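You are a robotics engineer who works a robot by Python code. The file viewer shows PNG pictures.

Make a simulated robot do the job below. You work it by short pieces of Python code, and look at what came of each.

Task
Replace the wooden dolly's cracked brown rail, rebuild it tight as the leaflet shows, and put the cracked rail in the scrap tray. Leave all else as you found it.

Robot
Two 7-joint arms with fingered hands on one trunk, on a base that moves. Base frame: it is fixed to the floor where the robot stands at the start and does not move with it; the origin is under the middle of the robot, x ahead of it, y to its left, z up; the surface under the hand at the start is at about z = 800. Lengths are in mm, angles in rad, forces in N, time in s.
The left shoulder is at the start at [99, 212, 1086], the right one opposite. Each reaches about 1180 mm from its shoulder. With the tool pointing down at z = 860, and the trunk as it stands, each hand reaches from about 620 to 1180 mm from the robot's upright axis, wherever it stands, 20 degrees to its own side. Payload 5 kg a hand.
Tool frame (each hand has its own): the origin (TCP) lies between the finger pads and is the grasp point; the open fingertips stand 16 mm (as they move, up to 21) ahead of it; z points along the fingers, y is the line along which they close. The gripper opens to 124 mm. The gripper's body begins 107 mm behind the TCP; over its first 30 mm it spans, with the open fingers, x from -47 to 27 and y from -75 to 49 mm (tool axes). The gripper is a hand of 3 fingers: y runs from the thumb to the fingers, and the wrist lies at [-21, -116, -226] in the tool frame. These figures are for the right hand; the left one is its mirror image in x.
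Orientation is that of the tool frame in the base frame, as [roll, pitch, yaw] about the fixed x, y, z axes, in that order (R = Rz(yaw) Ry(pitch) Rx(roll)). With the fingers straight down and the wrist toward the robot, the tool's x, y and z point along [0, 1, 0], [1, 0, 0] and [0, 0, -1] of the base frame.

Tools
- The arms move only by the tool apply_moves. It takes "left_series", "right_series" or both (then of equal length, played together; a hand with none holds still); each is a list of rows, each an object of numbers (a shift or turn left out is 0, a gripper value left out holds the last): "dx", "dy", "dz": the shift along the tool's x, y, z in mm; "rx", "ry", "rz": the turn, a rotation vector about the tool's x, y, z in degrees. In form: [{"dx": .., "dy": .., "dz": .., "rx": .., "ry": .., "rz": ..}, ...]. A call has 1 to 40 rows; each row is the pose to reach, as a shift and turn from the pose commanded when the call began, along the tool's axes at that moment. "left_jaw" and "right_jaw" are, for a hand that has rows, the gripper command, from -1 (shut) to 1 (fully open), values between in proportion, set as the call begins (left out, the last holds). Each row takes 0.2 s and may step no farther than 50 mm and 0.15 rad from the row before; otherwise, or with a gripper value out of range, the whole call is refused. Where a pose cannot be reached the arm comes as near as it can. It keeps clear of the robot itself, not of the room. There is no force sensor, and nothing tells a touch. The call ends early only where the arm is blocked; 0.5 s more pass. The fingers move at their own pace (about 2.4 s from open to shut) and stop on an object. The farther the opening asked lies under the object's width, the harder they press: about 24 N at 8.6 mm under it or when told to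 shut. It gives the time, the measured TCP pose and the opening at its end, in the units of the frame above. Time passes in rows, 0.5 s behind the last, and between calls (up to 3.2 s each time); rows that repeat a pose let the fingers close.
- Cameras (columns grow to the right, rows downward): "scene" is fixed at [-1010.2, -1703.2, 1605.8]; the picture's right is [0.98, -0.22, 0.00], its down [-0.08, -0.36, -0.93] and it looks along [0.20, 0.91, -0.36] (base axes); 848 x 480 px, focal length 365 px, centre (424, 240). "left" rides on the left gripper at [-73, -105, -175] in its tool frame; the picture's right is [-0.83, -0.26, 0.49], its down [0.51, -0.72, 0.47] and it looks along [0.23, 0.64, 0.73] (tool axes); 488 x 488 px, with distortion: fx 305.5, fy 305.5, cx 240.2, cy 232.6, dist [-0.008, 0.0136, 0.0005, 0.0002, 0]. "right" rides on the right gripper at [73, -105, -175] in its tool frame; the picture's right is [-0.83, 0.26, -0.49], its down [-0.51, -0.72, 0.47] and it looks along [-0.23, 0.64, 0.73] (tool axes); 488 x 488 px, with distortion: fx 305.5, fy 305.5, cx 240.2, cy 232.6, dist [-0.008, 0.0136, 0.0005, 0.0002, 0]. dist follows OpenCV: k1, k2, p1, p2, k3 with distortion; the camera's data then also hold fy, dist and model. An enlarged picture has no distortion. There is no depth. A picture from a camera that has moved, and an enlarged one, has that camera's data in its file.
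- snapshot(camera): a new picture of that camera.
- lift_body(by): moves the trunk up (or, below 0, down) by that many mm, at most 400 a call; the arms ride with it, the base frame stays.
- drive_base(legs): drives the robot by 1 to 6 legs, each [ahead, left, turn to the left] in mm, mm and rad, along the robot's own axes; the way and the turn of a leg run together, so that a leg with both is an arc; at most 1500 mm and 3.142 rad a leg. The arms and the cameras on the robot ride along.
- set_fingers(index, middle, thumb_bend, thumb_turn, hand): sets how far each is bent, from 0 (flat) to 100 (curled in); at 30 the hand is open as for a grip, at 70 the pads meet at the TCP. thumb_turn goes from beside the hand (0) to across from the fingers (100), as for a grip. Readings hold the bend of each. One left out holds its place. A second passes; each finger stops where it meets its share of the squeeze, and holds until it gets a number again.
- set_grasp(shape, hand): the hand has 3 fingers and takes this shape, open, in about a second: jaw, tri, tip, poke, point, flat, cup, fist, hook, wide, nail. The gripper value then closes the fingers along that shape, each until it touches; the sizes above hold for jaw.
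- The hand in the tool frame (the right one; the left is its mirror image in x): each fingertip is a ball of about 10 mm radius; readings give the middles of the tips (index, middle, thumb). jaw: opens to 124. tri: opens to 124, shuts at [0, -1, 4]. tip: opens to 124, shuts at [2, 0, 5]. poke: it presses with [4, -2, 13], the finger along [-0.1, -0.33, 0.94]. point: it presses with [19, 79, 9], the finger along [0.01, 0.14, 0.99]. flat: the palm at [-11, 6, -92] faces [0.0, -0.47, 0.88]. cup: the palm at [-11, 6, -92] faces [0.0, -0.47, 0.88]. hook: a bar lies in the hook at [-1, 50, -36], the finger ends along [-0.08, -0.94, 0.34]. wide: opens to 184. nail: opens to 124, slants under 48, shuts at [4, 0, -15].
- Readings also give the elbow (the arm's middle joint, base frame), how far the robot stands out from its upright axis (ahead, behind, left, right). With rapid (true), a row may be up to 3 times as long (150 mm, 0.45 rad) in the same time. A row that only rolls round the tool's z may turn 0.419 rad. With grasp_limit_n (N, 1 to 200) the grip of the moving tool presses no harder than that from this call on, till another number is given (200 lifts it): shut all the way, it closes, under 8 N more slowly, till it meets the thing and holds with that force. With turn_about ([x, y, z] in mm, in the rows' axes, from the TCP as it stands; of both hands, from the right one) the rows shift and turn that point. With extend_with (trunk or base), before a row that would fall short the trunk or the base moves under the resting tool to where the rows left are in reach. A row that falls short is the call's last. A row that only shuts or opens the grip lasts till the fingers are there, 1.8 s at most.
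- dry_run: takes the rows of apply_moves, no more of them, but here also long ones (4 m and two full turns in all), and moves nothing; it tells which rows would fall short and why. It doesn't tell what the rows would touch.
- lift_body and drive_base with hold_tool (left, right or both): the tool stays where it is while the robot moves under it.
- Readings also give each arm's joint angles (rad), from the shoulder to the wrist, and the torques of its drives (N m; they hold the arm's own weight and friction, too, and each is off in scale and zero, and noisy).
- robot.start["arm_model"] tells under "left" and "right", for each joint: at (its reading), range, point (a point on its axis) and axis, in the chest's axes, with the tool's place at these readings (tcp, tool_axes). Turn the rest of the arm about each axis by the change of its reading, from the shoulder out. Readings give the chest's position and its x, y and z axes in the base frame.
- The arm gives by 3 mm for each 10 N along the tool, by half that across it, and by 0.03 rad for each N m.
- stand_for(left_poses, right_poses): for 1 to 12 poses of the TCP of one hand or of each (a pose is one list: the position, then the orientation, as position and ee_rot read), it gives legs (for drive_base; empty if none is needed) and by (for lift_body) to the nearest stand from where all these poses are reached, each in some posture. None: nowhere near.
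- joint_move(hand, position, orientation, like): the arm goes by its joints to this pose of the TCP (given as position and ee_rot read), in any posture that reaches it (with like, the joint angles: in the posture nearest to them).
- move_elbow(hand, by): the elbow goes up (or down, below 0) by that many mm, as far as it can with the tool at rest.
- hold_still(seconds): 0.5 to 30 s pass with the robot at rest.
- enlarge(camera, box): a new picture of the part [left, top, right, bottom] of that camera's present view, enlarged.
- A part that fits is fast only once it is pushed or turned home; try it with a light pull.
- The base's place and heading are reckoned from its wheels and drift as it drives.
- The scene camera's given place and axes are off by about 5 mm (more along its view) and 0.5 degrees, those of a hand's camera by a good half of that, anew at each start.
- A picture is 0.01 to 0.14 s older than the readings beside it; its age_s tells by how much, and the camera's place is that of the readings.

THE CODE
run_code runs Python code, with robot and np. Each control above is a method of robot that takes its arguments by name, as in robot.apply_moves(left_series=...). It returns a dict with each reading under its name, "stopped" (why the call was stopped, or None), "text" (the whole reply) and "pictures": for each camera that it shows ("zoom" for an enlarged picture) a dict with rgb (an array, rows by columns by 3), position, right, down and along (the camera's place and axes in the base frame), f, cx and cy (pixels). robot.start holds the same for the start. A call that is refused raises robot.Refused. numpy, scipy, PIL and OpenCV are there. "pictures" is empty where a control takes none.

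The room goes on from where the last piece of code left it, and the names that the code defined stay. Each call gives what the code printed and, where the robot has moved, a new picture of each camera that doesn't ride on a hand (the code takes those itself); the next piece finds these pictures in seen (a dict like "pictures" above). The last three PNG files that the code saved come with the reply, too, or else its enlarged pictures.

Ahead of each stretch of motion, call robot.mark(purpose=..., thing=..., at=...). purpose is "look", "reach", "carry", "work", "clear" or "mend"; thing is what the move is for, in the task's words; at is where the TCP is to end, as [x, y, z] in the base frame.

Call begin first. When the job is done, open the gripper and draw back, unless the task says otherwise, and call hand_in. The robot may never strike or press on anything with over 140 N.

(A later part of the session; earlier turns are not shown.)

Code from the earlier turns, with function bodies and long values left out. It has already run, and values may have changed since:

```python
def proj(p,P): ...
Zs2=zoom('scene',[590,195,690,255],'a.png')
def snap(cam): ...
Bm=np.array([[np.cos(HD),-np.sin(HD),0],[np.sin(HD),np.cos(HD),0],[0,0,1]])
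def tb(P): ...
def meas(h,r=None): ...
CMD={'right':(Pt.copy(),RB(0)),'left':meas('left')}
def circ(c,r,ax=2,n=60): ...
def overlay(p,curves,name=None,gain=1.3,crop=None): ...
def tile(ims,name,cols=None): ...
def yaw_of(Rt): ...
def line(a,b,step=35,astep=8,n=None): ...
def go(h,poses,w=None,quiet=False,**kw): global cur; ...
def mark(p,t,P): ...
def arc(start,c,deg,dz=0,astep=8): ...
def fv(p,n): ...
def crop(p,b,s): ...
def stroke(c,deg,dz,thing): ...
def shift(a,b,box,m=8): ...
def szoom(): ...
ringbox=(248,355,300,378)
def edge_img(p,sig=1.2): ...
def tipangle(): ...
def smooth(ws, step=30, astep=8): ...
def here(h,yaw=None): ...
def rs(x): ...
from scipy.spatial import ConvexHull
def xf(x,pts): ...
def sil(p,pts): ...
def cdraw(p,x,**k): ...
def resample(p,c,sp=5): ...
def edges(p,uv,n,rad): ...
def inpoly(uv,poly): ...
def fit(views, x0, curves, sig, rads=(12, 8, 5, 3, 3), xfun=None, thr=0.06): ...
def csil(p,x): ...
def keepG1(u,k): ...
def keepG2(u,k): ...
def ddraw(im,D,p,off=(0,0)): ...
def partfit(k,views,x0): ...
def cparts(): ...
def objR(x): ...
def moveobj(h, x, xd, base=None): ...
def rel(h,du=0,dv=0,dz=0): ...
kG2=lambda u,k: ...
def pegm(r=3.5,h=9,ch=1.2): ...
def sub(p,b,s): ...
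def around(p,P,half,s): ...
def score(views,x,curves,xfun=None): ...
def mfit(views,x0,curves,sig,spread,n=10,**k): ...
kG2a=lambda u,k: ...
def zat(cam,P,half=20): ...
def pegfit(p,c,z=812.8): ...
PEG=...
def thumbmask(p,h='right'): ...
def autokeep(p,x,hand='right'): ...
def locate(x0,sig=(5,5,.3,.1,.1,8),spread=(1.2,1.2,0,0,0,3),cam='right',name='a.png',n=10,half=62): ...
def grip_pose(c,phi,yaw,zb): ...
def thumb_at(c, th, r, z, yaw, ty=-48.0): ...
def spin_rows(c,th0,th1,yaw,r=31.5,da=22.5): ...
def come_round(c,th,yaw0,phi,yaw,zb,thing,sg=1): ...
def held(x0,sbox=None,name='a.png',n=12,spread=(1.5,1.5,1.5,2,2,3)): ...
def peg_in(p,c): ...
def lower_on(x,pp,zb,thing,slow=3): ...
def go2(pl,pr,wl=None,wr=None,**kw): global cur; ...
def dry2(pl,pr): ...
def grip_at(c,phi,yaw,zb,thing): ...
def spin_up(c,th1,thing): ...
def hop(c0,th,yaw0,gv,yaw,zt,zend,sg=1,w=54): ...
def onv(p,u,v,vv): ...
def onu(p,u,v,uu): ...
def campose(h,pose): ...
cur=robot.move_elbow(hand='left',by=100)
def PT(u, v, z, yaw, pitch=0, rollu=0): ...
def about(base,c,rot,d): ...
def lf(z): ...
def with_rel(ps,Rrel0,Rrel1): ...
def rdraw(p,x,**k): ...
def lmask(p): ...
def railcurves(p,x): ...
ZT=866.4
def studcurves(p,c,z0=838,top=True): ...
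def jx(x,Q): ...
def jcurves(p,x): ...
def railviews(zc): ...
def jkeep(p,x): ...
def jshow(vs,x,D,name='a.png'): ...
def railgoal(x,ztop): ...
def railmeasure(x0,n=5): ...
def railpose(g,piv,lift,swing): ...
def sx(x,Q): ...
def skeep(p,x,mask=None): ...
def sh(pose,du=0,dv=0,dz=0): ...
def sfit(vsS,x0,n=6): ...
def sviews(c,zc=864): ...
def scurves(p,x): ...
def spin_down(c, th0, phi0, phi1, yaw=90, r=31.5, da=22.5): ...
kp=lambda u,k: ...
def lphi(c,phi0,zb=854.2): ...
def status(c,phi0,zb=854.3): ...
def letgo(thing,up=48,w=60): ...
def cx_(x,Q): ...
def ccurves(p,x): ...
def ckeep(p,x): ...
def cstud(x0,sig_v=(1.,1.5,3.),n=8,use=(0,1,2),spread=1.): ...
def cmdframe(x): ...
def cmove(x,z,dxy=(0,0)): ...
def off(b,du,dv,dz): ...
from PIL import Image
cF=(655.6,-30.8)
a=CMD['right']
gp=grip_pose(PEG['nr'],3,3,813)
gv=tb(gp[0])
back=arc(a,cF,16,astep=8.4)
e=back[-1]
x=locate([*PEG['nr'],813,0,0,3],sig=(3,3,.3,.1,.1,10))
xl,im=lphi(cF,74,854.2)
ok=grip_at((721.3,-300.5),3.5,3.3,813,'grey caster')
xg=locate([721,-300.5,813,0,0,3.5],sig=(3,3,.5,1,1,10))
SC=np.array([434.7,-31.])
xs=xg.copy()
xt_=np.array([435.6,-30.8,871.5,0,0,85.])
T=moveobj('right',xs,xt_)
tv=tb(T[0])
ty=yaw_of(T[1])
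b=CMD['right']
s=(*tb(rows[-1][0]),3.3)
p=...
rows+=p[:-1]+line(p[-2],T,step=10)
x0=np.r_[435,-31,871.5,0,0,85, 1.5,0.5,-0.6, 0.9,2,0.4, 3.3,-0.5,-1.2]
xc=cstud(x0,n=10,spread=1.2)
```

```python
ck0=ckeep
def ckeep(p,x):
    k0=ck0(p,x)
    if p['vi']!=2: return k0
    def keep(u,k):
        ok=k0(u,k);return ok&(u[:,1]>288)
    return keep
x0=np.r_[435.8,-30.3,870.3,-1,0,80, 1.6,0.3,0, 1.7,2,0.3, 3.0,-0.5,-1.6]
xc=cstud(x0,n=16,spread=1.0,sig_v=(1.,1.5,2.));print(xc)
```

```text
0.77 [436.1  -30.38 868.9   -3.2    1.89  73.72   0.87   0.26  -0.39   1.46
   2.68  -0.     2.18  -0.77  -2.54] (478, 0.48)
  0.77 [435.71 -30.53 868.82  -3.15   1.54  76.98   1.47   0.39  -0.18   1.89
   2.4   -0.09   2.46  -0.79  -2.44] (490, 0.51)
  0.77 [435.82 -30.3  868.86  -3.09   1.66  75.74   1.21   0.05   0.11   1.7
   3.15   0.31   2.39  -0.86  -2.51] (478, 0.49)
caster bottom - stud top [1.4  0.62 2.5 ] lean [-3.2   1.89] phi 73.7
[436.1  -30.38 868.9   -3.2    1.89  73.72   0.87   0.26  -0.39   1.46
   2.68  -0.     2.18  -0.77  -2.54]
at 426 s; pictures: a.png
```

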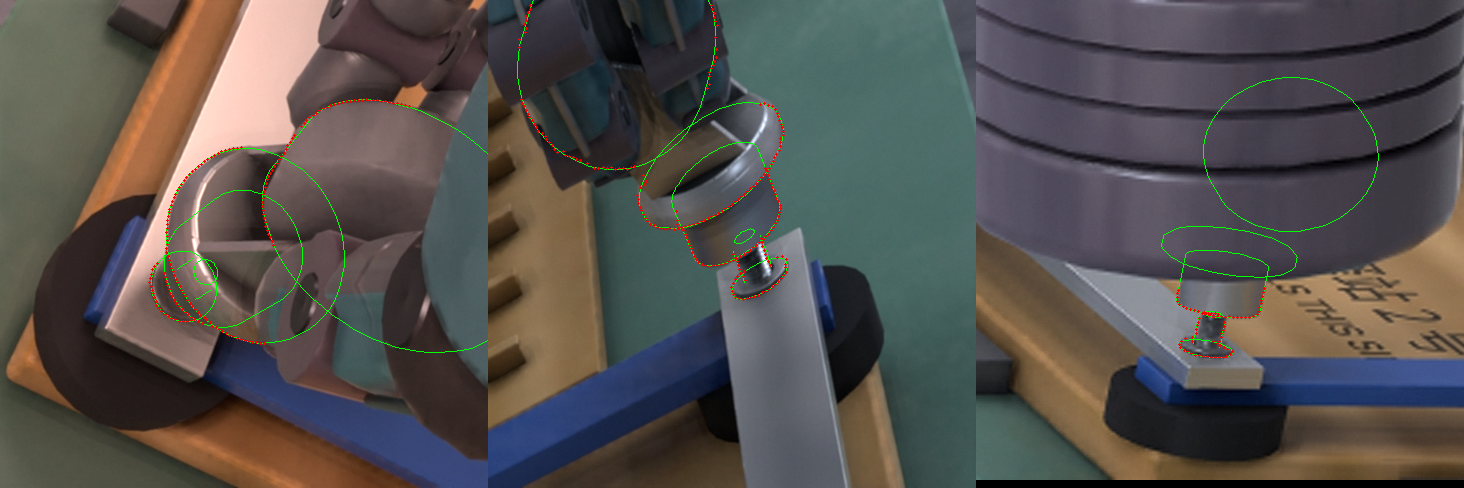

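```python
xh,ph=held(np.r_[xc[:3]+xc[6:9],xc[3:6]],name=None,n=14);print(xh)
pl=zat('left',[435,-31,885],52);pl['vi']=1
tile([cdraw(ph,xh),Image.fromarray(ph['rgb']),Image.fromarray(pl['rgb'])],'b.png')
print(cur['right_fingertips'])
```

```text
  0.93 [437.23 -29.87 867.3   -3.76   1.97  82.59] (176, 0.31)
  0.92 [437.17 -29.85 867.34  -3.75   2.07  82.2 ] (176, 0.15)
  0.92 [437.05 -29.98 867.88  -3.55   2.01  82.3 ] (175, 0.43)
[437.23 -29.87 867.3   -3.76   1.97  82.59]
[[9.2, 16.6, 4.2], [-16.2, 19.3, 5.1], [-0.3, -21.1, 3.1]]
at 426 s; pictures: b.png
```

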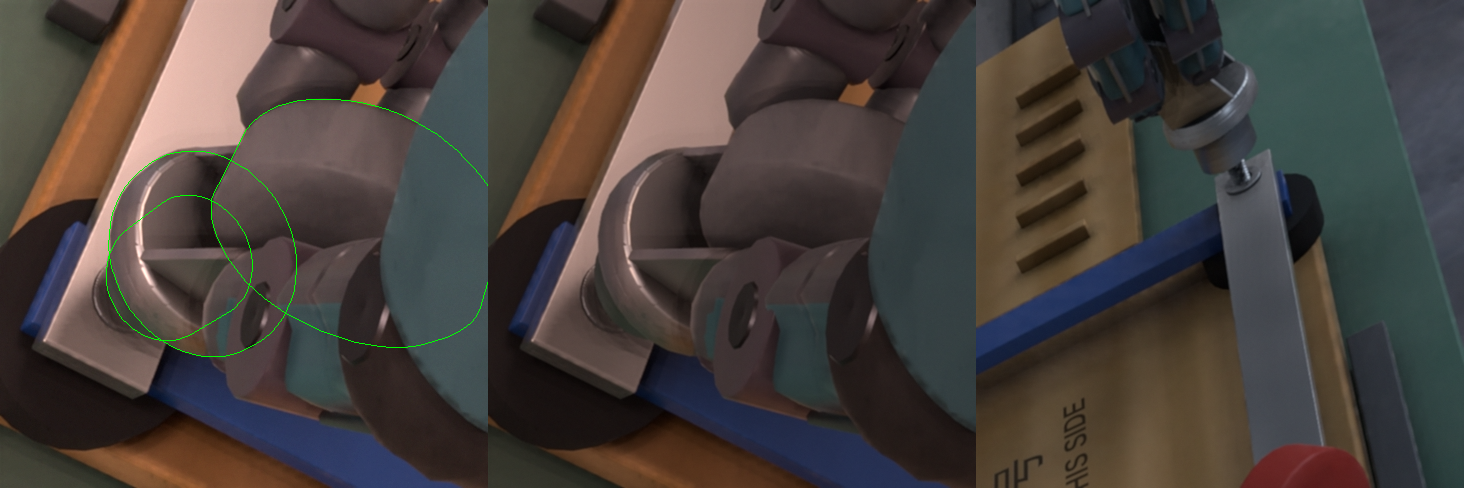

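```python
def ckeep(p,x):
    k0=ck0(p,x)
    def keep(u,k):
        ok=k0(u,k)
        if p['vi']==2: ok=ok&(u[:,1]>288)
        if p['vi']==1 and k==2: ok=ok&False
        return ok
    return keep
x0=xc.copy();x0[3:6]=[-3.5,1.9,82]
xc=cstud(x0,n=10,spread=0.5,sig_v=(1.,1.5,2.));print(xc,cmdframe(xc))
if abs(xc[3]+3.3)<1.2 and abs(xc[4]-1.8)<1.2:
    T=cmove(xc,ZT+1.3);print(tb(T[0]))
    mark('carry','grey caster',T[0]);go('right',line(CMD['right'],T,n=2))
    x0=xc.copy();x0[:5]=[*SC,ZT+1.3,0,0]
    xc=cstud(x0,n=10,spread=0.8,sig_v=(1.,1.5,2.));print(xc,cmdframe(xc))
```

```text
0.86 [436.15 -30.36 868.9   -3.37   2.05  83.42   0.74   0.3   -0.64   1.44
   3.07   0.23   2.11  -0.7   -2.62] (417, 0.49)
  0.86 [436.22 -30.31 868.87  -3.35   2.04  83.35   0.65   0.25  -0.57   1.32
   3.47   0.46   2.15  -0.59  -2.65] (419, 0.47)
  0.86 [436.15 -30.34 868.88  -3.34   2.05  83.37   0.72   0.28  -0.55   1.41
   3.35   0.38   2.37  -0.2   -2.81] (419, 0.49)
caster bottom - stud top [1.45 0.64 2.5 ] lean [-3.37  2.05] phi 83.4
[436.15 -30.36 868.9   -3.37   2.05  83.42   0.74   0.3   -0.64   1.44
   3.07   0.23   2.11  -0.7   -2.62] [ 0.9  -0.02 -0.34]
[437.73 -31.22 920.9 ]
right t 427.1 P [438.01 -31.23 920.8 ] yaw 90.3 dP [ 0.28 -0.01 -0.1 ] dR [-0.14  0.22 -0.15] w 18.9 bend [66.0, 64.0, 63.0, 100.0] stop None
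  0.81 [433.28 -32.63 867.51  -0.55   0.59  82.48   1.71   0.57  -0.2    0.38
   2.93   2.4    1.91  -0.71  -3.24] (395, 0.49)
  0.81 [433.65 -32.45 867.62  -0.26   0.58  82.79   1.09   0.13   0.52   0.19
   1.75   1.7    1.88  -1.03  -2.96] (392, 0.5)
  0.80 [433.59 -32.54 868.39  -0.14   0.59  83.     1.08   0.22  -0.06   0.1
   2.99   1.51   1.57  -0.98  -4.42] (406, 0.46)
caster bottom - stud top [-1.42 -1.63  1.11] lean [-0.55  0.59] phi 82.5
[433.28 -32.63 867.51  -0.55   0.59  82.48   1.71   0.57  -0.2    0.38
   2.93   2.4    1.91  -0.71  -3.24] [ 1.44  0.58 -0.11]
at 427 s; pictures: scene, a.png
```

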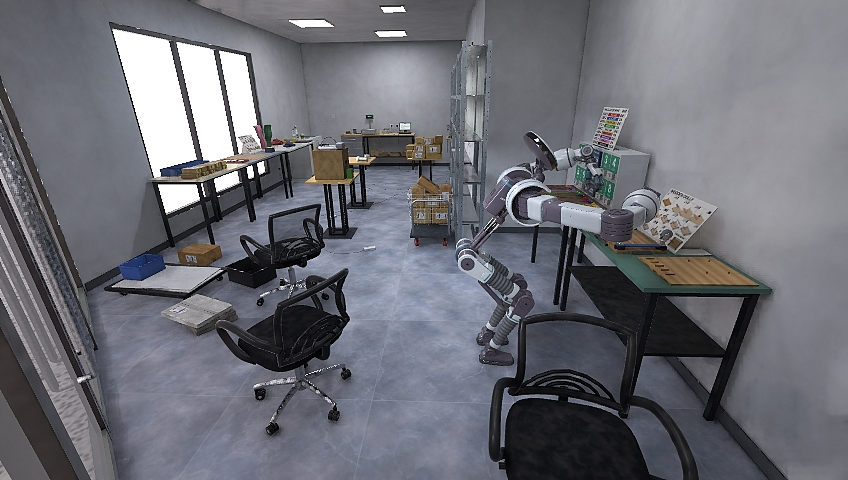

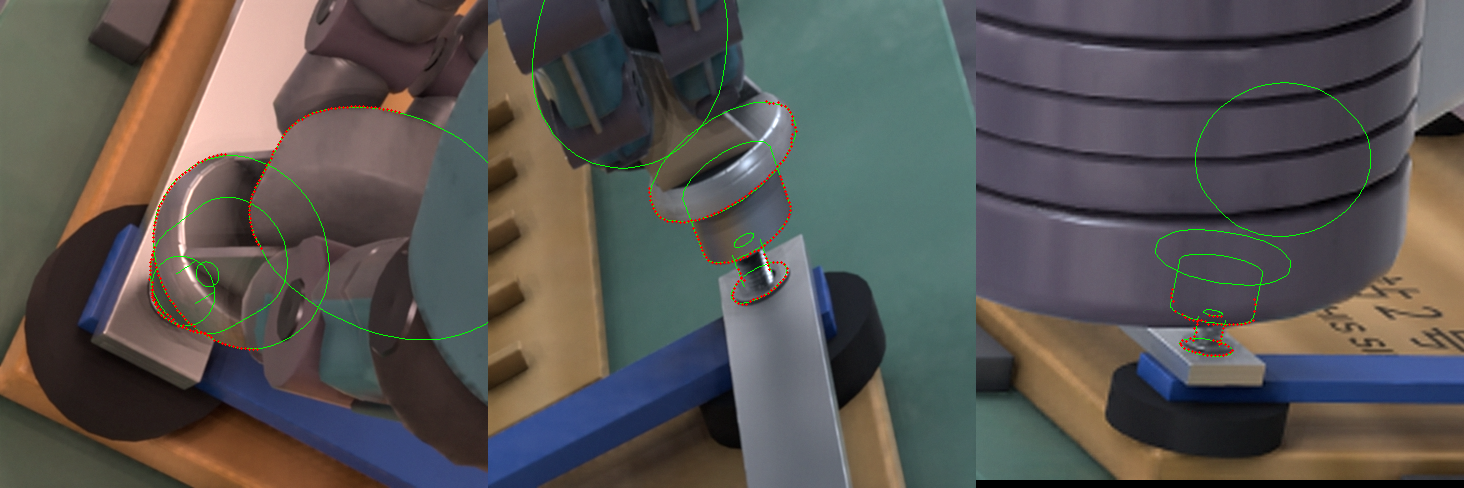

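```python
x0=np.r_[SC,ZT+1.3,0,0,83,0.9,0.3,-0.6,1.3,3,0.3,0,0,0]
xc=cstud(x0,n=20,spread=0.9,use=(0,1),sig_v=(1.,1.5,2.));print(xc,cmdframe(xc))
c=np.array([*SC,862.])
p1=zat('right',c,22);p2=zat('left',c,14);p1['vi']=0;p2['vi']=1
tile([overlay(p,[cx_(xc,c_) for c_ in ccurves(p,xc)],gain=1.5) for p in(p1,p2)]+[Image.fromarray(np.clip(p['rgb']*1.5,0,255).astype(np.uint8)) for p in(p1,p2)],'b.png')
```

```text
0.85 [433.63 -32.62 868.56  -0.18   0.57  82.68   1.1    0.31  -0.29   0.12
   2.31   1.06  -0.12  -0.63  -0.22] (331, 0.48)
  0.85 [433.63 -32.68 868.44  -0.33   0.58  82.55   1.12   0.32  -0.31   0.09
   2.71   1.26   0.58   0.37   0.37] (332, 0.47)
  0.85 [433.63 -32.75 868.56  -0.4    0.63  82.32   1.23   0.62  -0.89   0.
   3.55   1.67   0.29  -0.21  -0.29] (330, 0.48)
caster bottom - stud top [-1.07 -1.62  2.16] lean [-0.18  0.57] phi 82.7
[433.63 -32.62 868.56  -0.18   0.57  82.68   1.1    0.31  -0.29   0.12
   2.31   1.06  -0.12  -0.63  -0.22] [ 0.82  0.32 -0.2 ]
at 427 s; pictures: a.png, b.png
```

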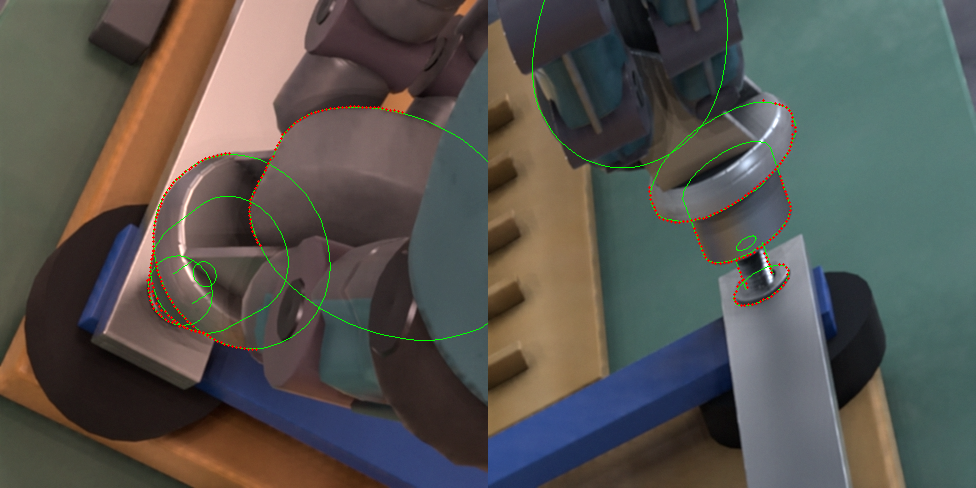

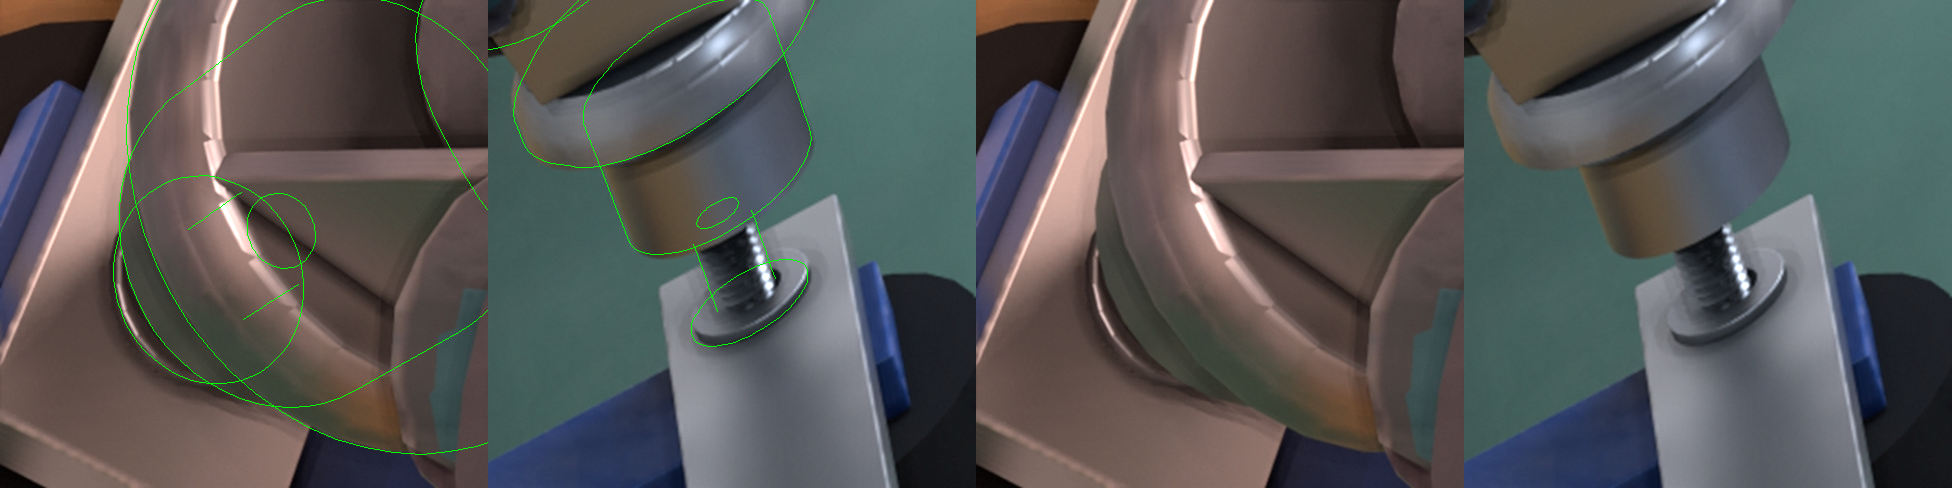

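```python
b=CMD['right']
rows=[off(b,1.1,1.3,0),off(b,1.1,1.3,-1.6),off(b,1.1,1.3,-3.6)]
mark('carry','grey caster',rows[-1][0]);go('right',rows)
def ccurves(p,x):
    v=p['vi'];cs=[c+[0,0,10000*v] for c in csil(p,x[:6])]
    w=np.vstack([circ([0,0,z-ZT],8) for z in(852.4,853.9)]);uv=proj(p,(w+[*SC,ZT])@Bm.T);h=ConvexHull(uv).vertices
    return cs+[c+[0,0,10000*v+1000] for c in studcurves(p,SC,z0=855)+[w[np.r_[h,h[0]]]]]
res=[]
for z in(ZT,ZT-2.4):
    x0=np.r_[SC,z,0,0,83,1.1,0.3,0,0.3,2.5,1.3,0,0,0]
    res.append(cstud(x0,n=10,spread=0.7,use=(0,1),sig_v=(1.,1.5,2.)))
xc=res[-1]
p1=zat('right',c,22);p2=zat('left',c,14);p1['vi']=0;p2['vi']=1
tile([overlay(p,[cx_(xc,c_) for c_ in ccurves(p,xc)],gain=1.5) for p in(p1,p2)]+[Image.fromarray(np.clip(p['rgb']*1.5,0,255).astype(np.uint8)) for p in(p1,p2)],'b.png')
```

```text
right t 428.1 P [438.74 -30.51 916.5 ] yaw 90.3 dP [-0.09 -0.59 -0.8 ] dR [-0.25  0.22 -0.15] w 16.3 bend [68.0, 65.0, 64.0, 100.0] stop None
  0.86 [435.8  -31.54 862.14  -1.97   0.98  83.89   1.08   0.14  -0.55  -0.28
   2.1    2.65  -0.35   0.01   0.3 ] (337, 0.44)
  0.85 [435.81 -31.62 862.14  -1.98   0.97  84.25   1.02   0.1   -0.37  -0.31
   2.27   2.78   0.     0.     0.  ] (334, 0.46)
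  0.85 [435.75 -31.7  862.08  -2.16   1.1   84.05   1.05   0.17  -0.52  -0.26
   2.14   2.75  -0.13   0.68  -0.2 ] (336, 0.46)
caster bottom - stud top [ 1.1  -0.54 -4.26] lean [-1.97  0.98] phi 83.9
  0.89 [435.94 -31.64 862.07  -2.01   0.96  83.89   0.91   0.12  -0.27  -0.35
   2.25   2.83   0.14  -0.12  -0.08] (312, 0.44)
  0.88 [435.82 -31.68 862.03  -2.09   1.04  83.88   0.95   0.07  -0.19  -0.23
   2.05   2.77   0.25  -0.71   0.34] (313, 0.46)
  0.88 [435.81 -31.66 862.05  -2.07   1.06  84.03   0.91   0.01  -0.12  -0.22
   1.99   2.73  -0.01   0.47   0.16] (315, 0.44)
caster bottom - stud top [ 1.24 -0.64 -4.33] lean [-2.01  0.96] phi 83.9
at 428 s; pictures: scene, a.png, b.png
```

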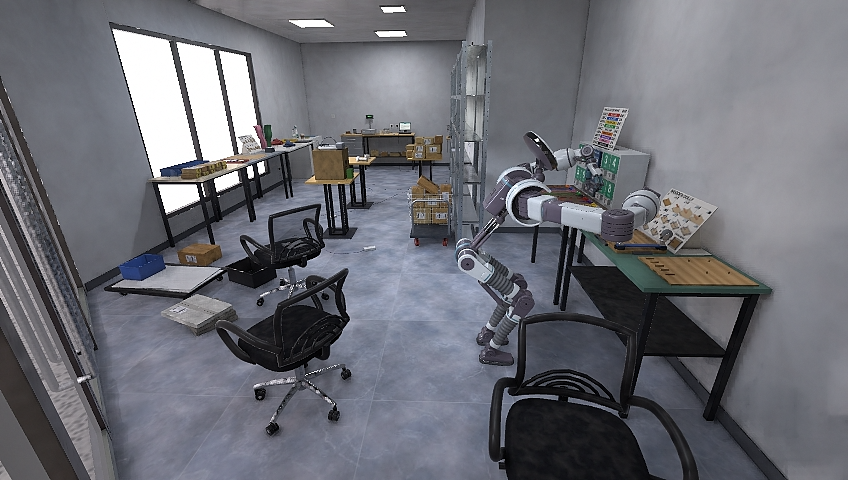

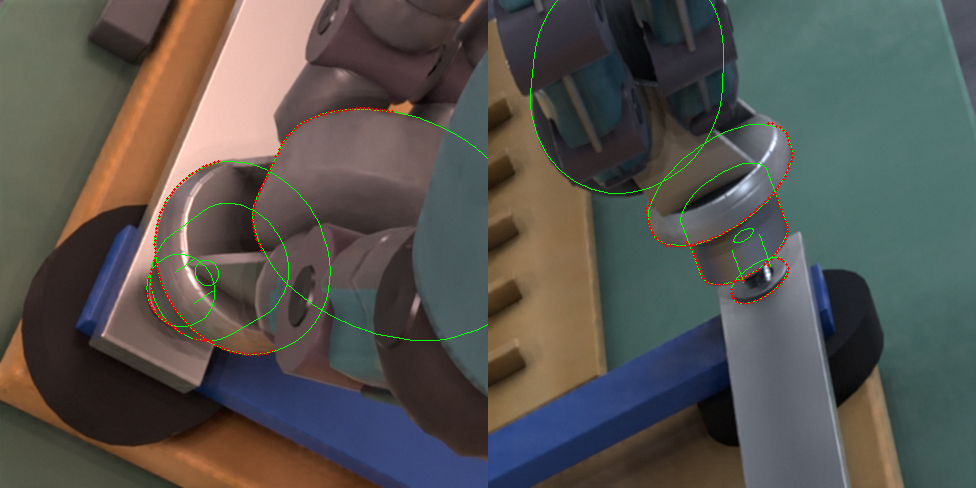

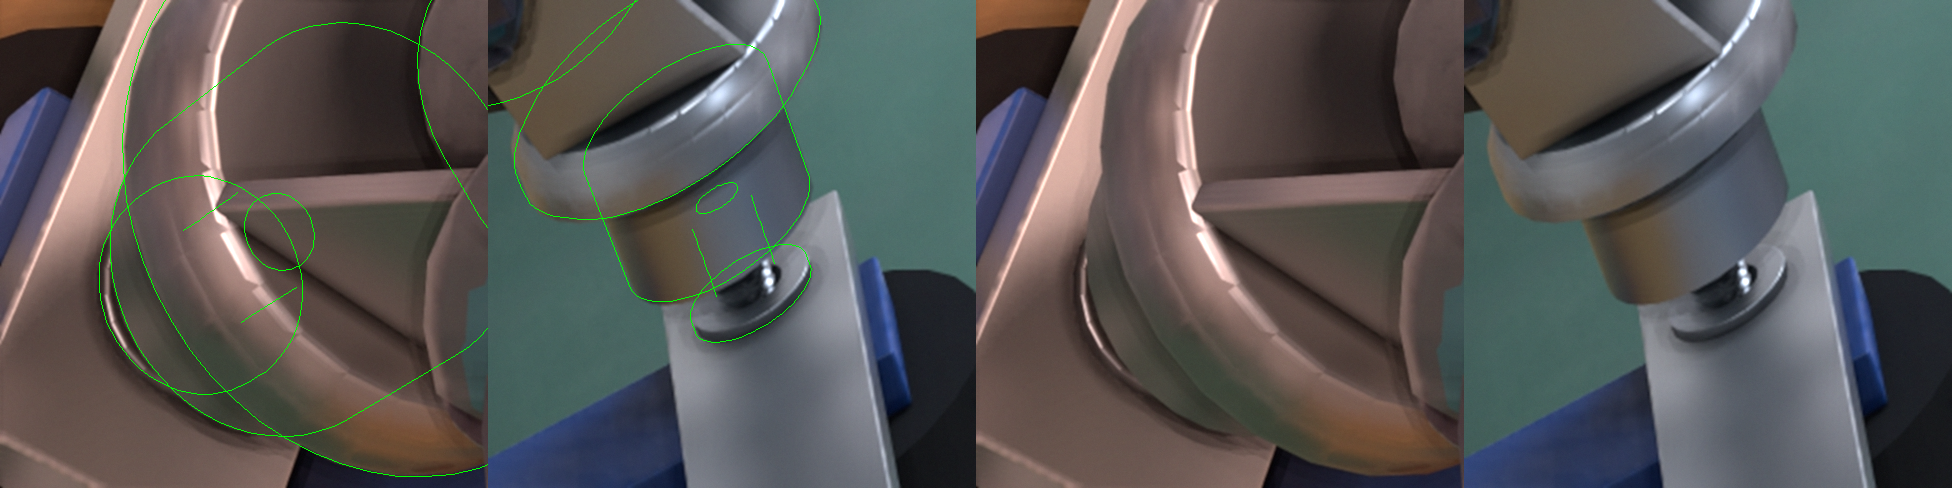

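```python
print(cur['right_fingertips'],cmdframe(xc))
xq=xc.copy();xq[0]-=0.4;xq[2]+=0.3
T=cmove(xq,858.0);print(tb(T[0]),tb(CMD['right'][0]))
cN=(435.6,-30.6)
rows=line(CMD['right'],T,n=2)
rows+=arc(T,cN,-150,dz=-0.5,astep=8.4)
mark('work','grey caster',rows[-1][0]);go('right',rows)
print(cur['right_joint torques'],cur['right_fingertips'])
Zk=szoom();print(shift(Zs2,Zk,ringbox,8))
Lpre=zat('left',[*SC,872],34)
tile([Image.fromarray(Lpre['rgb'])]+[crop(p,(205,290,345,430),3) for p in (Zs2,Zk)],'a.png')
```

```text
[[7.7, 14.9, 3.9], [-16.0, 16.5, 4.6], [-0.3, -18.5, 2.6]] [1.   0.71 0.52]
[437.08 -31.18 912.96] [438.83 -29.92 917.3 ]
right t 432.5 P [432.68 -30.72 913.5 ] yaw -59.6 dP [-1.34  0.11  1.04] dR [-0.1  -0.25 -0.06] w 15.0 bend [68.0, 65.0, 64.0, 100.0] stop None
[32.58, -4.68, 17.88, -5.13, -1.89, -1.11, 0.32] [[8.0, 14.2, 4.2], [-16.0, 16.5, 4.6], [-1.1, -18.3, 3.0]]
(2.8, 6.0, 0.9406427145004272)
at 432 s; pictures: scene, a.png
```

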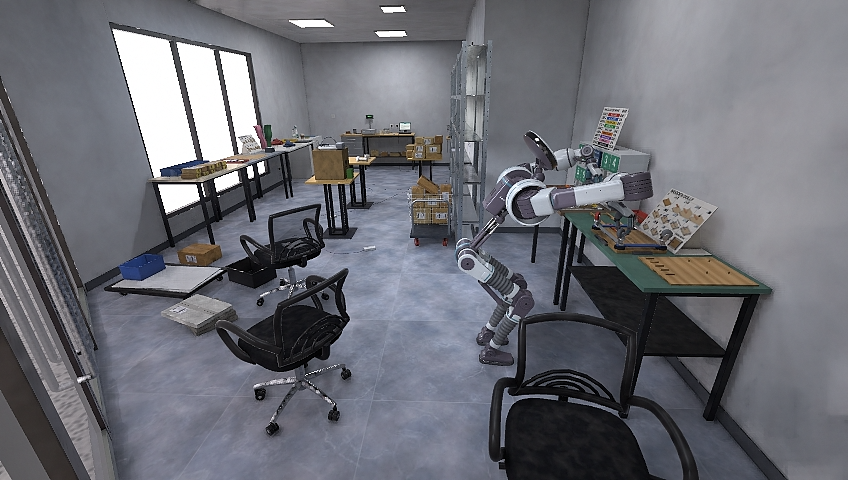

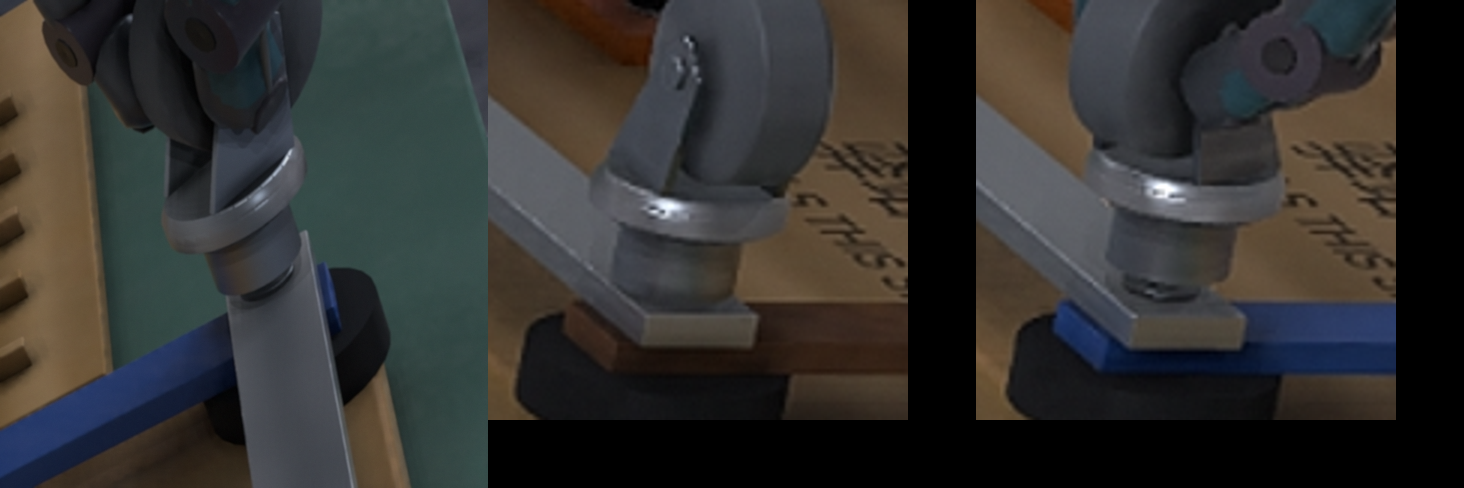

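```python
b=CMD['right']
rows=[off(b,0,0,2.5),off(b,0,0,4.5)]
mark('work','grey caster',rows[-1][0]);go('right',rows)
Zk=szoom();print(shift(Zs2,Zk,ringbox,8),shift(Zs2,Zk,(254,393,297,408),8))
x=status(cN,-64,858.8);print(x)
```

```text
right t 433.0 P [432.58 -30.75 914.  ] yaw -59.4 dP [-1.44  0.09 -2.96] dR [-0.11 -0.12  0.17] w 14.9 bend [68.0, 65.0, 64.0, 100.0] stop None
(3.0, 6.0, 0.9461978077888489) (0.20000000000000018, -0.6000000000000014, 0.931704044342041)
  0.90 [434.71 -28.99 858.79  -0.     0.07 -64.35] (188, 0.06)
  0.90 [434.72 -29.   858.81  -0.     0.06 -64.38] (189, 0.29)
  0.90 [434.73 -29.02 858.77  -0.     0.06 -64.35] (188, 0.39)
hand yaw -59.4 caster -64.3 [[8.0, 14.2, 4.2], [-16.6, 17.1, 5.8], [-1.1, -18.3, 3.0]] [36.74, -3.08, 21.44, -5.16, -2.11, -1.83, 0.37]
[434.71 -28.99 858.79  -0.     0.07 -64.35]
at 433 s; pictures: scene, a.png
```

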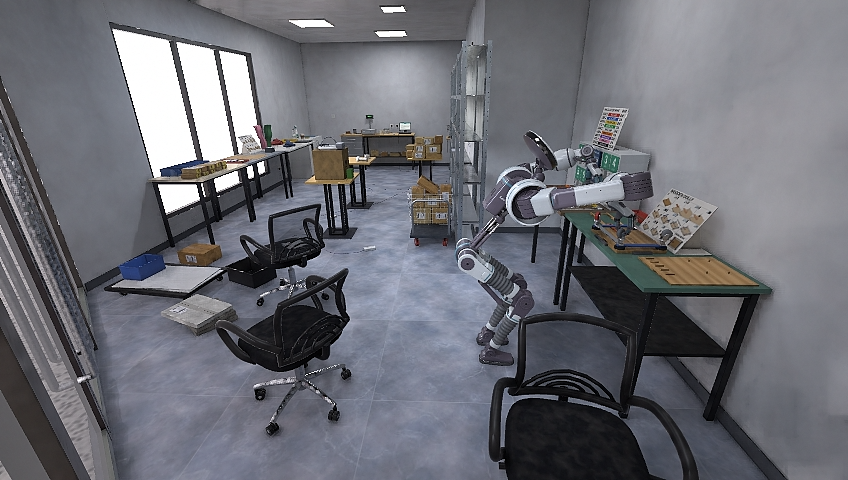

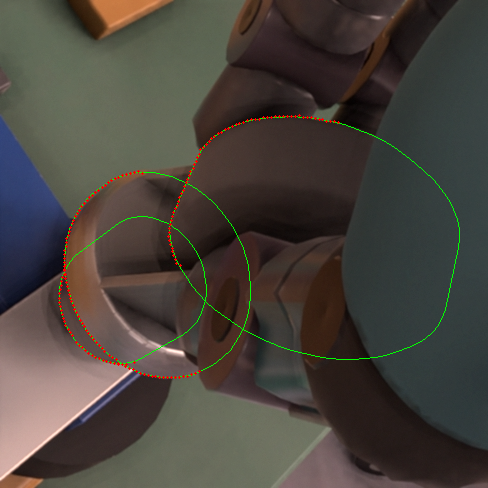

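```python
cN=(435.4,-30.8)
a=CMD['right'];a0=off(a,0,0,-3.5)
phi0=1376;phi1=96
thc=-116.;th1N=thc-(phi0-phi1)
ths=np.linspace(100,th1N,int(np.ceil((100-th1N)/22.5))+1);yaws=np.linspace(-58,86,len(ths))
orb=[thumb_at(cN,th,31.5+(3 if i==0 else 1.5 if i==1 else 0),920.3+min(phi0,phi0+(th-thc))/360*1.25,y) for i,(th,y) in enumerate(zip(ths,yaws))]
rows=[a0,a0,a0,a0]+line(a0,thumb_at(cN,118,41,925,-60),n=2)+orb
print(len(rows))
mark('work','grey caster',rows[-1][0])
go('right',rows[:36],w=76)
Zk=szoom();print(shift(Zs2,Zk,ringbox,8),cur['right_fingertips'])
ph_=((ths[29]+52-7)+180)%360-180;print('expect',ph_)
x,im=lphi(cN,ph_,857.3);print(x);im.save('a.png')
```

```text
74
right t 440.7 P [452.57 -23.08 927.3 ] yaw 4.4 dP [0.53 0.57 0.22] dR [ 0.07 -0.14  0.04] w 77.2 bend [46.0, 46.0, 44.0, 99.0] stop None
(2.0, 4.0, 0.9703114032745361) [[8.9, 47.5, 5.7], [-15.1, 47.1, 4.5], [-0.4, -50.8, 4.1]]
expect -142.52238805970148
  0.90 [ 434.99  -33.74  857.39    0.     -0.   -130.69] (143, 0.45)
  0.90 [ 434.96  -33.71  857.39    0.     -0.   -130.69] (143, 0.06)
  0.89 [ 434.97  -33.73  857.39    0.     -0.   -130.71] (143, 0.1)
[ 434.99  -33.74  857.39    0.     -0.   -130.69]
at 441 s; pictures: scene, a.png
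```

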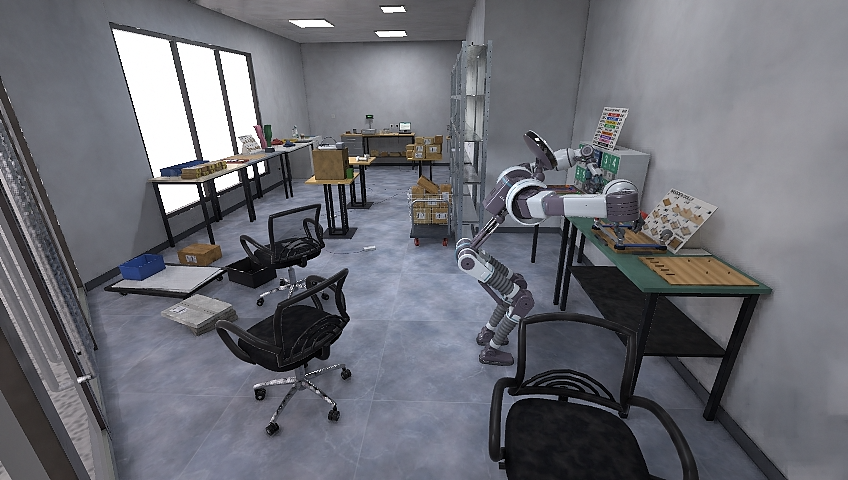

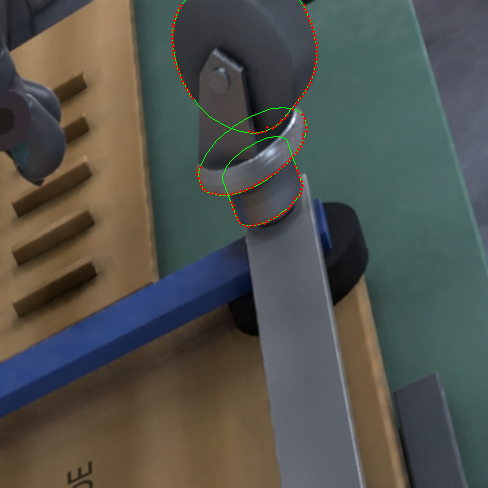

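```python
go('right',rows[36:])
print(cur['right_fingertips'],cur['right_joint torques'])
Zk=szoom();print(shift(Zs2,Zk,ringbox,8))
x,im=lphi(cN,92,854.4);print(x)
tile([im,crop(Zk,(205,290,345,430),3)],'a.png')
```

```text
right t 448.8 P [461.63  39.45 923.7 ] yaw 85.7 dP [ 0.23  1.09 -0.43] dR [-0.07  0.24 -0.33] w 72.5 bend [45.0, 46.0, 48.0, 100.0] stop None
[[8.9, 47.5, 5.7], [-15.1, 47.1, 4.5], [0.0, -45.8, 2.7]] [31.82, -2.54, 20.3, -3.72, 0.09, 0.26, 0.04]
(0.7999999999999998, -0.0, 0.9601710438728333)
  0.78 [435.03 -33.29 854.47   0.01   0.01  97.17] (161, 0.48)
  0.78 [435.06 -33.24 854.47   0.01   0.01  97.64] (158, 0.48)
  0.78 [435.04 -33.2  854.48   0.01   0.01  97.53] (155, 0.47)
[435.03 -33.29 854.47   0.01   0.01  97.17]
at 449 s; pictures: scene, a.png
```

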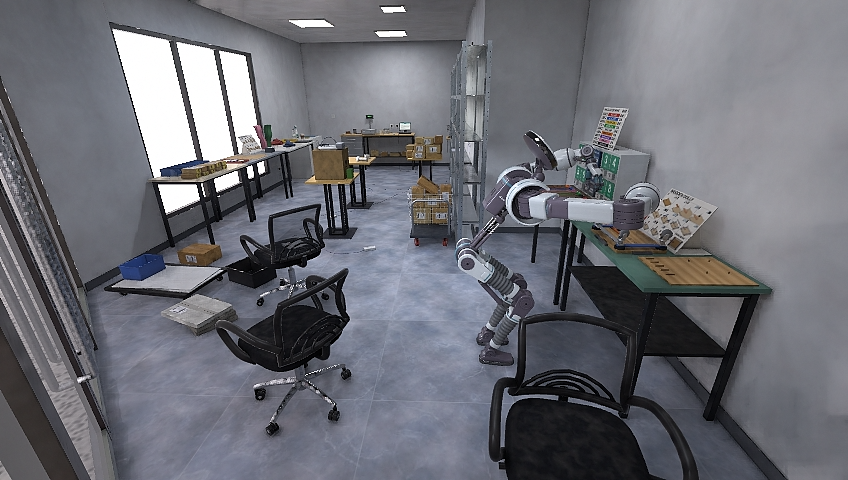

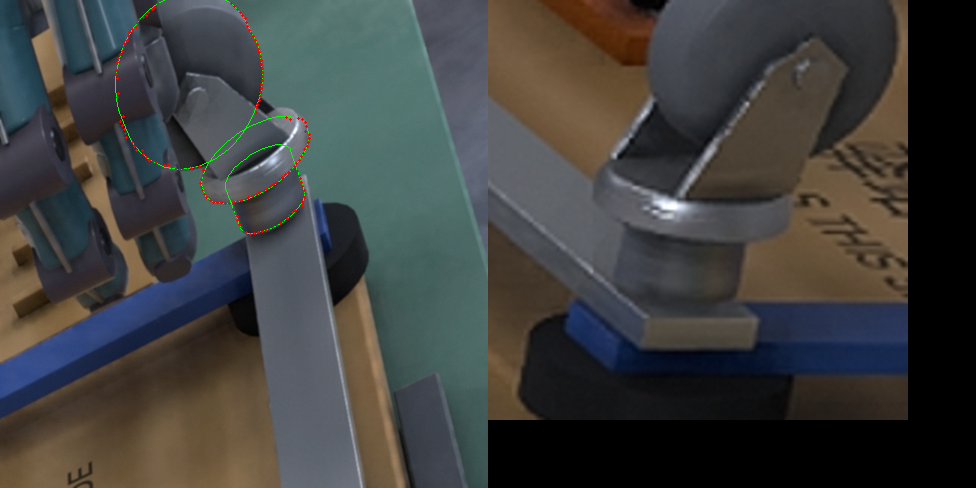

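```python
g=come_round(cN,th1N+6,86,97,97,854.3,'grey caster',sg=-1)
x=locate([*cN,854.3,0,0,97],sig=(3,3,.3,.1,.1,10));print(x)
print(cur['right_joint torques'])
```

```text
right t 450.7 P [439.6  -29.86 952.9 ] yaw 97.1 dP [-0.47  1.19 -1.4 ] dR [ 0.01 -0.35  0.13] w 55.9 bend [52.0, 52.0, 52.0, 100.0] stop None
  0.90 [436.63 -29.85 854.29   0.01  -0.01  96.05] (166, 0.39)
  0.90 [436.66 -29.87 854.29   0.01  -0.02  96.14] (165, 0.37)
  0.90 [436.59 -29.9  854.29   0.01  -0.01  96.33] (166, 0.32)
[436.63 -29.85 854.29   0.01  -0.01  96.05]
[30.44, -4.67, 20.5, -2.31, 1.07, 0.34, 0.21]
at 451 s; pictures: scene, a.png
```

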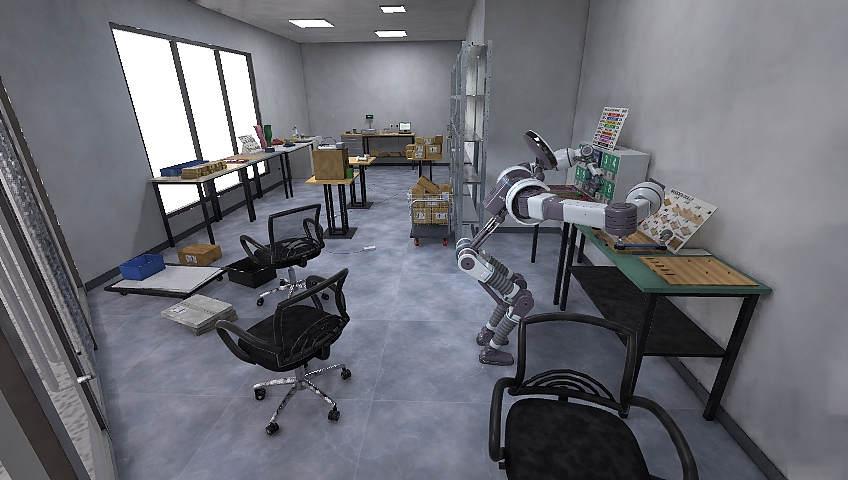

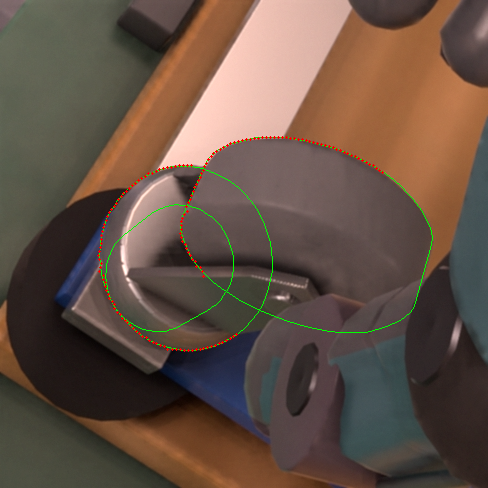

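```python
cN=(435.7,-30.4)
ok=grip_at(cN,96.2,97,854.3,'grey caster');print(ok,cur['right_joint torques'])
if ok:
    stroke(cN,-80,-0.2,'grey caster')
    x=status(cN,33);print(x)
```

```text
right t 453.8 P [439.73 -29.2  904.8 ] yaw 97.1 dP [-0.65  1.57 -0.5 ] dR [-0.01 -0.23  0.13] w 22.5 bend [64.0, 64.0, 62.0, 100.0] stop None
tipangle -1.7 [[9.3, 19.6, 4.4], [-15.8, 20.3, 4.7], [0.0, -22.0, 3.2]]
True [29.83, -1.73, 21.17, -2.79, 0.8, 0.18, 0.18]
right t 456.2 P [437.91 -34.26 905.2 ] yaw 17.5 dP [1.75 0.81 0.1 ] dR [ 0.26 -0.07  0.49] w 21.4 bend [65.0, 62.0, 62.0, 100.0] stop None
  0.88 [435.85 -30.86 854.28  -0.07  -0.01  34.22] (193, 0.43)
  0.87 [435.86 -30.85 854.28  -0.06  -0.01  33.81] (192, 0.46)
  0.87 [435.86 -30.85 854.27  -0.06  -0.02  34.1 ] (193, 0.48)
hand yaw 17.5 caster 34.2 [[9.4, 18.5, 4.8], [-16.4, 21.1, 5.0], [-4.0, -21.5, 1.5]] [25.48, -4.91, 17.15, -1.83, -0.56, -0.7, 0.22]
[435.85 -30.86 854.28  -0.07  -0.01  34.22]
at 456 s; pictures: scene, a.png
```

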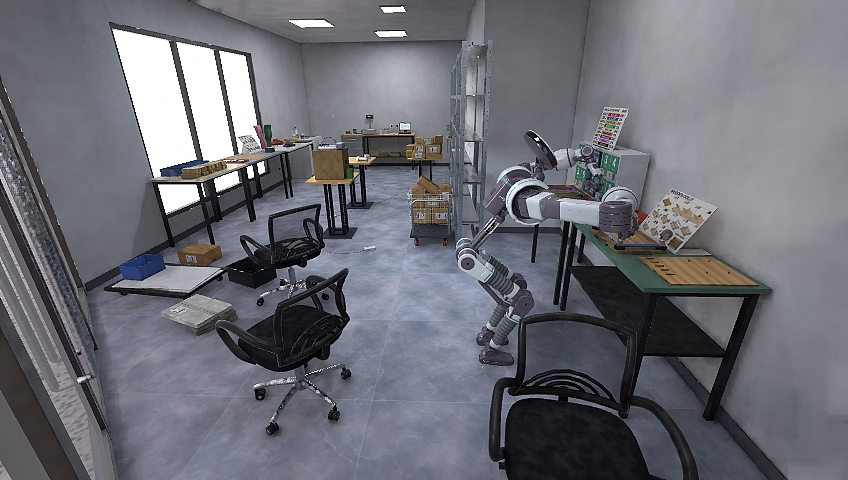

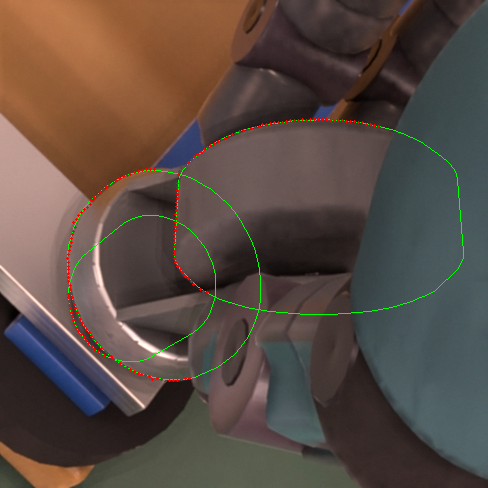

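```python
stroke(cN,-28,-0.08,'grey caster')
x=status(cN,10);print(x)
```

```text
right t 457.5 P [436.24 -34.62 904.4 ] yaw -10.0 dP [ 2.33  0.12 -0.62] dR [ 0.41 -0.29  0.98] w 21.4 bend [65.0, 62.0, 61.0, 100.0] stop None
  0.86 [434.84 -28.72 854.47  -0.03   0.06  11.12] (212, 0.5)
  0.85 [434.84 -28.72 854.5   -0.03   0.06  11.12] (212, 0.5)
  0.85 [434.97 -28.77 854.37  -0.03   0.04  11.05] (210, 0.41)
hand yaw -10.0 caster 11.1 [[8.9, 17.2, 5.0], [-15.0, 22.6, 6.3], [-4.9, -22.2, 2.6]] [26.28, -6.12, 16.46, -0.76, 0.05, -0.89, 0.51]
[434.84 -28.72 854.47  -0.03   0.06  11.12]
at 457 s; pictures: scene, a.png
```

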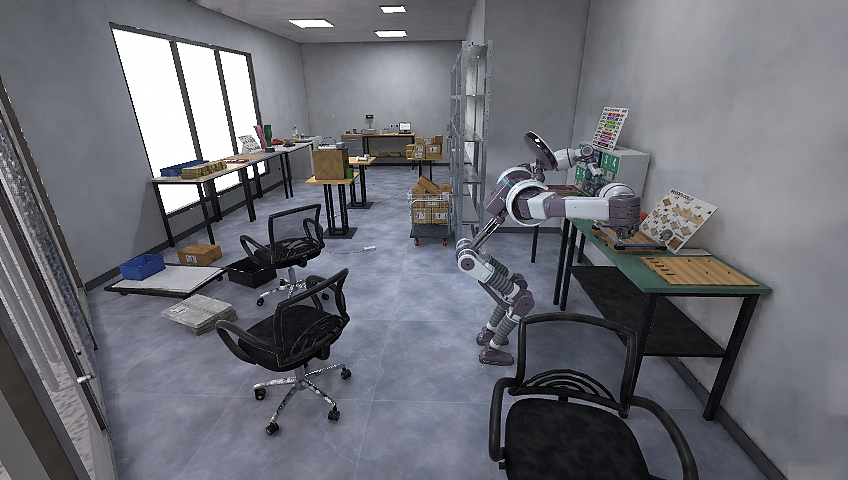

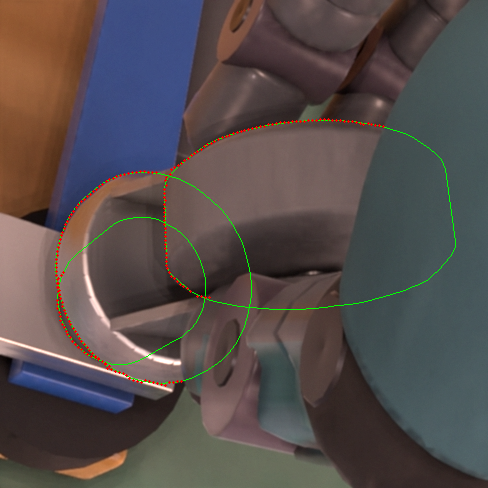

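```python
p=robot.enlarge(camera='scene',box=[630,183,725,257])['pictures']['zoom']
Image.fromarray(p['rgb']).save('a.png')
L=snap('left');Image.fromarray(L['rgb']).resize((976,976),Image.BICUBIC).save('b.png')
import os;print(sorted(os.listdir('.')))
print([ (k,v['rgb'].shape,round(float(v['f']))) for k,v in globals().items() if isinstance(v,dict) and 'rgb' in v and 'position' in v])
```

```text
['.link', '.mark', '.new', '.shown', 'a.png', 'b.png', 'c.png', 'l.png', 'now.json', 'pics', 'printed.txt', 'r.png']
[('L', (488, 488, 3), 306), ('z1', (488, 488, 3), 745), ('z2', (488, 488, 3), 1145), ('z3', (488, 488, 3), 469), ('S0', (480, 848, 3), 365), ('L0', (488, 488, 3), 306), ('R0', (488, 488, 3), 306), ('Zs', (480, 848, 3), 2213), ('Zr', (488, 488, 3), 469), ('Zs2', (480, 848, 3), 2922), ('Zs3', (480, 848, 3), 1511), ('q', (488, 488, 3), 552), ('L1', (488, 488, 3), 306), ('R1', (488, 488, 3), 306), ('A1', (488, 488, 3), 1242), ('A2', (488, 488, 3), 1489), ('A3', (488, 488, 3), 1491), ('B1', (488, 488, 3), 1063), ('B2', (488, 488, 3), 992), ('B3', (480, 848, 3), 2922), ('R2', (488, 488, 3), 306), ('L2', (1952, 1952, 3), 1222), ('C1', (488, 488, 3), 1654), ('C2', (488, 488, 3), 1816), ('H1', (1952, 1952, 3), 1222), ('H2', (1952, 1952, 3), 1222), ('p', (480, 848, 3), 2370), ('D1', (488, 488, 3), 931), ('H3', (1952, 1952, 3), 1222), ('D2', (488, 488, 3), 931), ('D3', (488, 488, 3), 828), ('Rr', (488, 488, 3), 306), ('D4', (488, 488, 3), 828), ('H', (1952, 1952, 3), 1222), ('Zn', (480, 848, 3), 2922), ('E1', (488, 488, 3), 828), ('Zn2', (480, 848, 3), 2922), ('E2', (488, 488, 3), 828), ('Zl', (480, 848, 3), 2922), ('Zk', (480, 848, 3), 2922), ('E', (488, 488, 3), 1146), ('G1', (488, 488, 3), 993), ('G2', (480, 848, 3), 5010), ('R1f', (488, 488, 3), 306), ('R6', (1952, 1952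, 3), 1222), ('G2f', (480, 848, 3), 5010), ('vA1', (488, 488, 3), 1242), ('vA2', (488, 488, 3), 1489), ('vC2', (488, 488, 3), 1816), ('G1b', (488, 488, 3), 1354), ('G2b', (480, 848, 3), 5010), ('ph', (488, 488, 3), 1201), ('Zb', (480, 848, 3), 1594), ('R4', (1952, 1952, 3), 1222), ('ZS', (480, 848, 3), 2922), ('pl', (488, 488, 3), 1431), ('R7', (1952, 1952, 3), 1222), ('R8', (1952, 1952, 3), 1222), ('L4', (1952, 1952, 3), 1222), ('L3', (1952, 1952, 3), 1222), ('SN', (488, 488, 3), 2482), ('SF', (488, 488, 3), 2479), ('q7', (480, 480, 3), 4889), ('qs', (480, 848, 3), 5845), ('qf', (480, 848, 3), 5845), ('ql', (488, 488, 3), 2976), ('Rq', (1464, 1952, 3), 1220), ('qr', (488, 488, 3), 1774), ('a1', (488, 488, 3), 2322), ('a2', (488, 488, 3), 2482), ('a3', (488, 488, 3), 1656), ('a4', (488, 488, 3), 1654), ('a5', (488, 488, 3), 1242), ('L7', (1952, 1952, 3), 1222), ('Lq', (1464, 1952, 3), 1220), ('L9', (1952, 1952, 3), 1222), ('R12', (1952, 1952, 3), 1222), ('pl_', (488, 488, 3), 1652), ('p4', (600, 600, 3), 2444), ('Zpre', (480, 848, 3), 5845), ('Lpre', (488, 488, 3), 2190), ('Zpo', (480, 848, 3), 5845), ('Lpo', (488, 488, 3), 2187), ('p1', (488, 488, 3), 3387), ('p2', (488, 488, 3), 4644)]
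at 457 s; pictures: a.png, b.png
```

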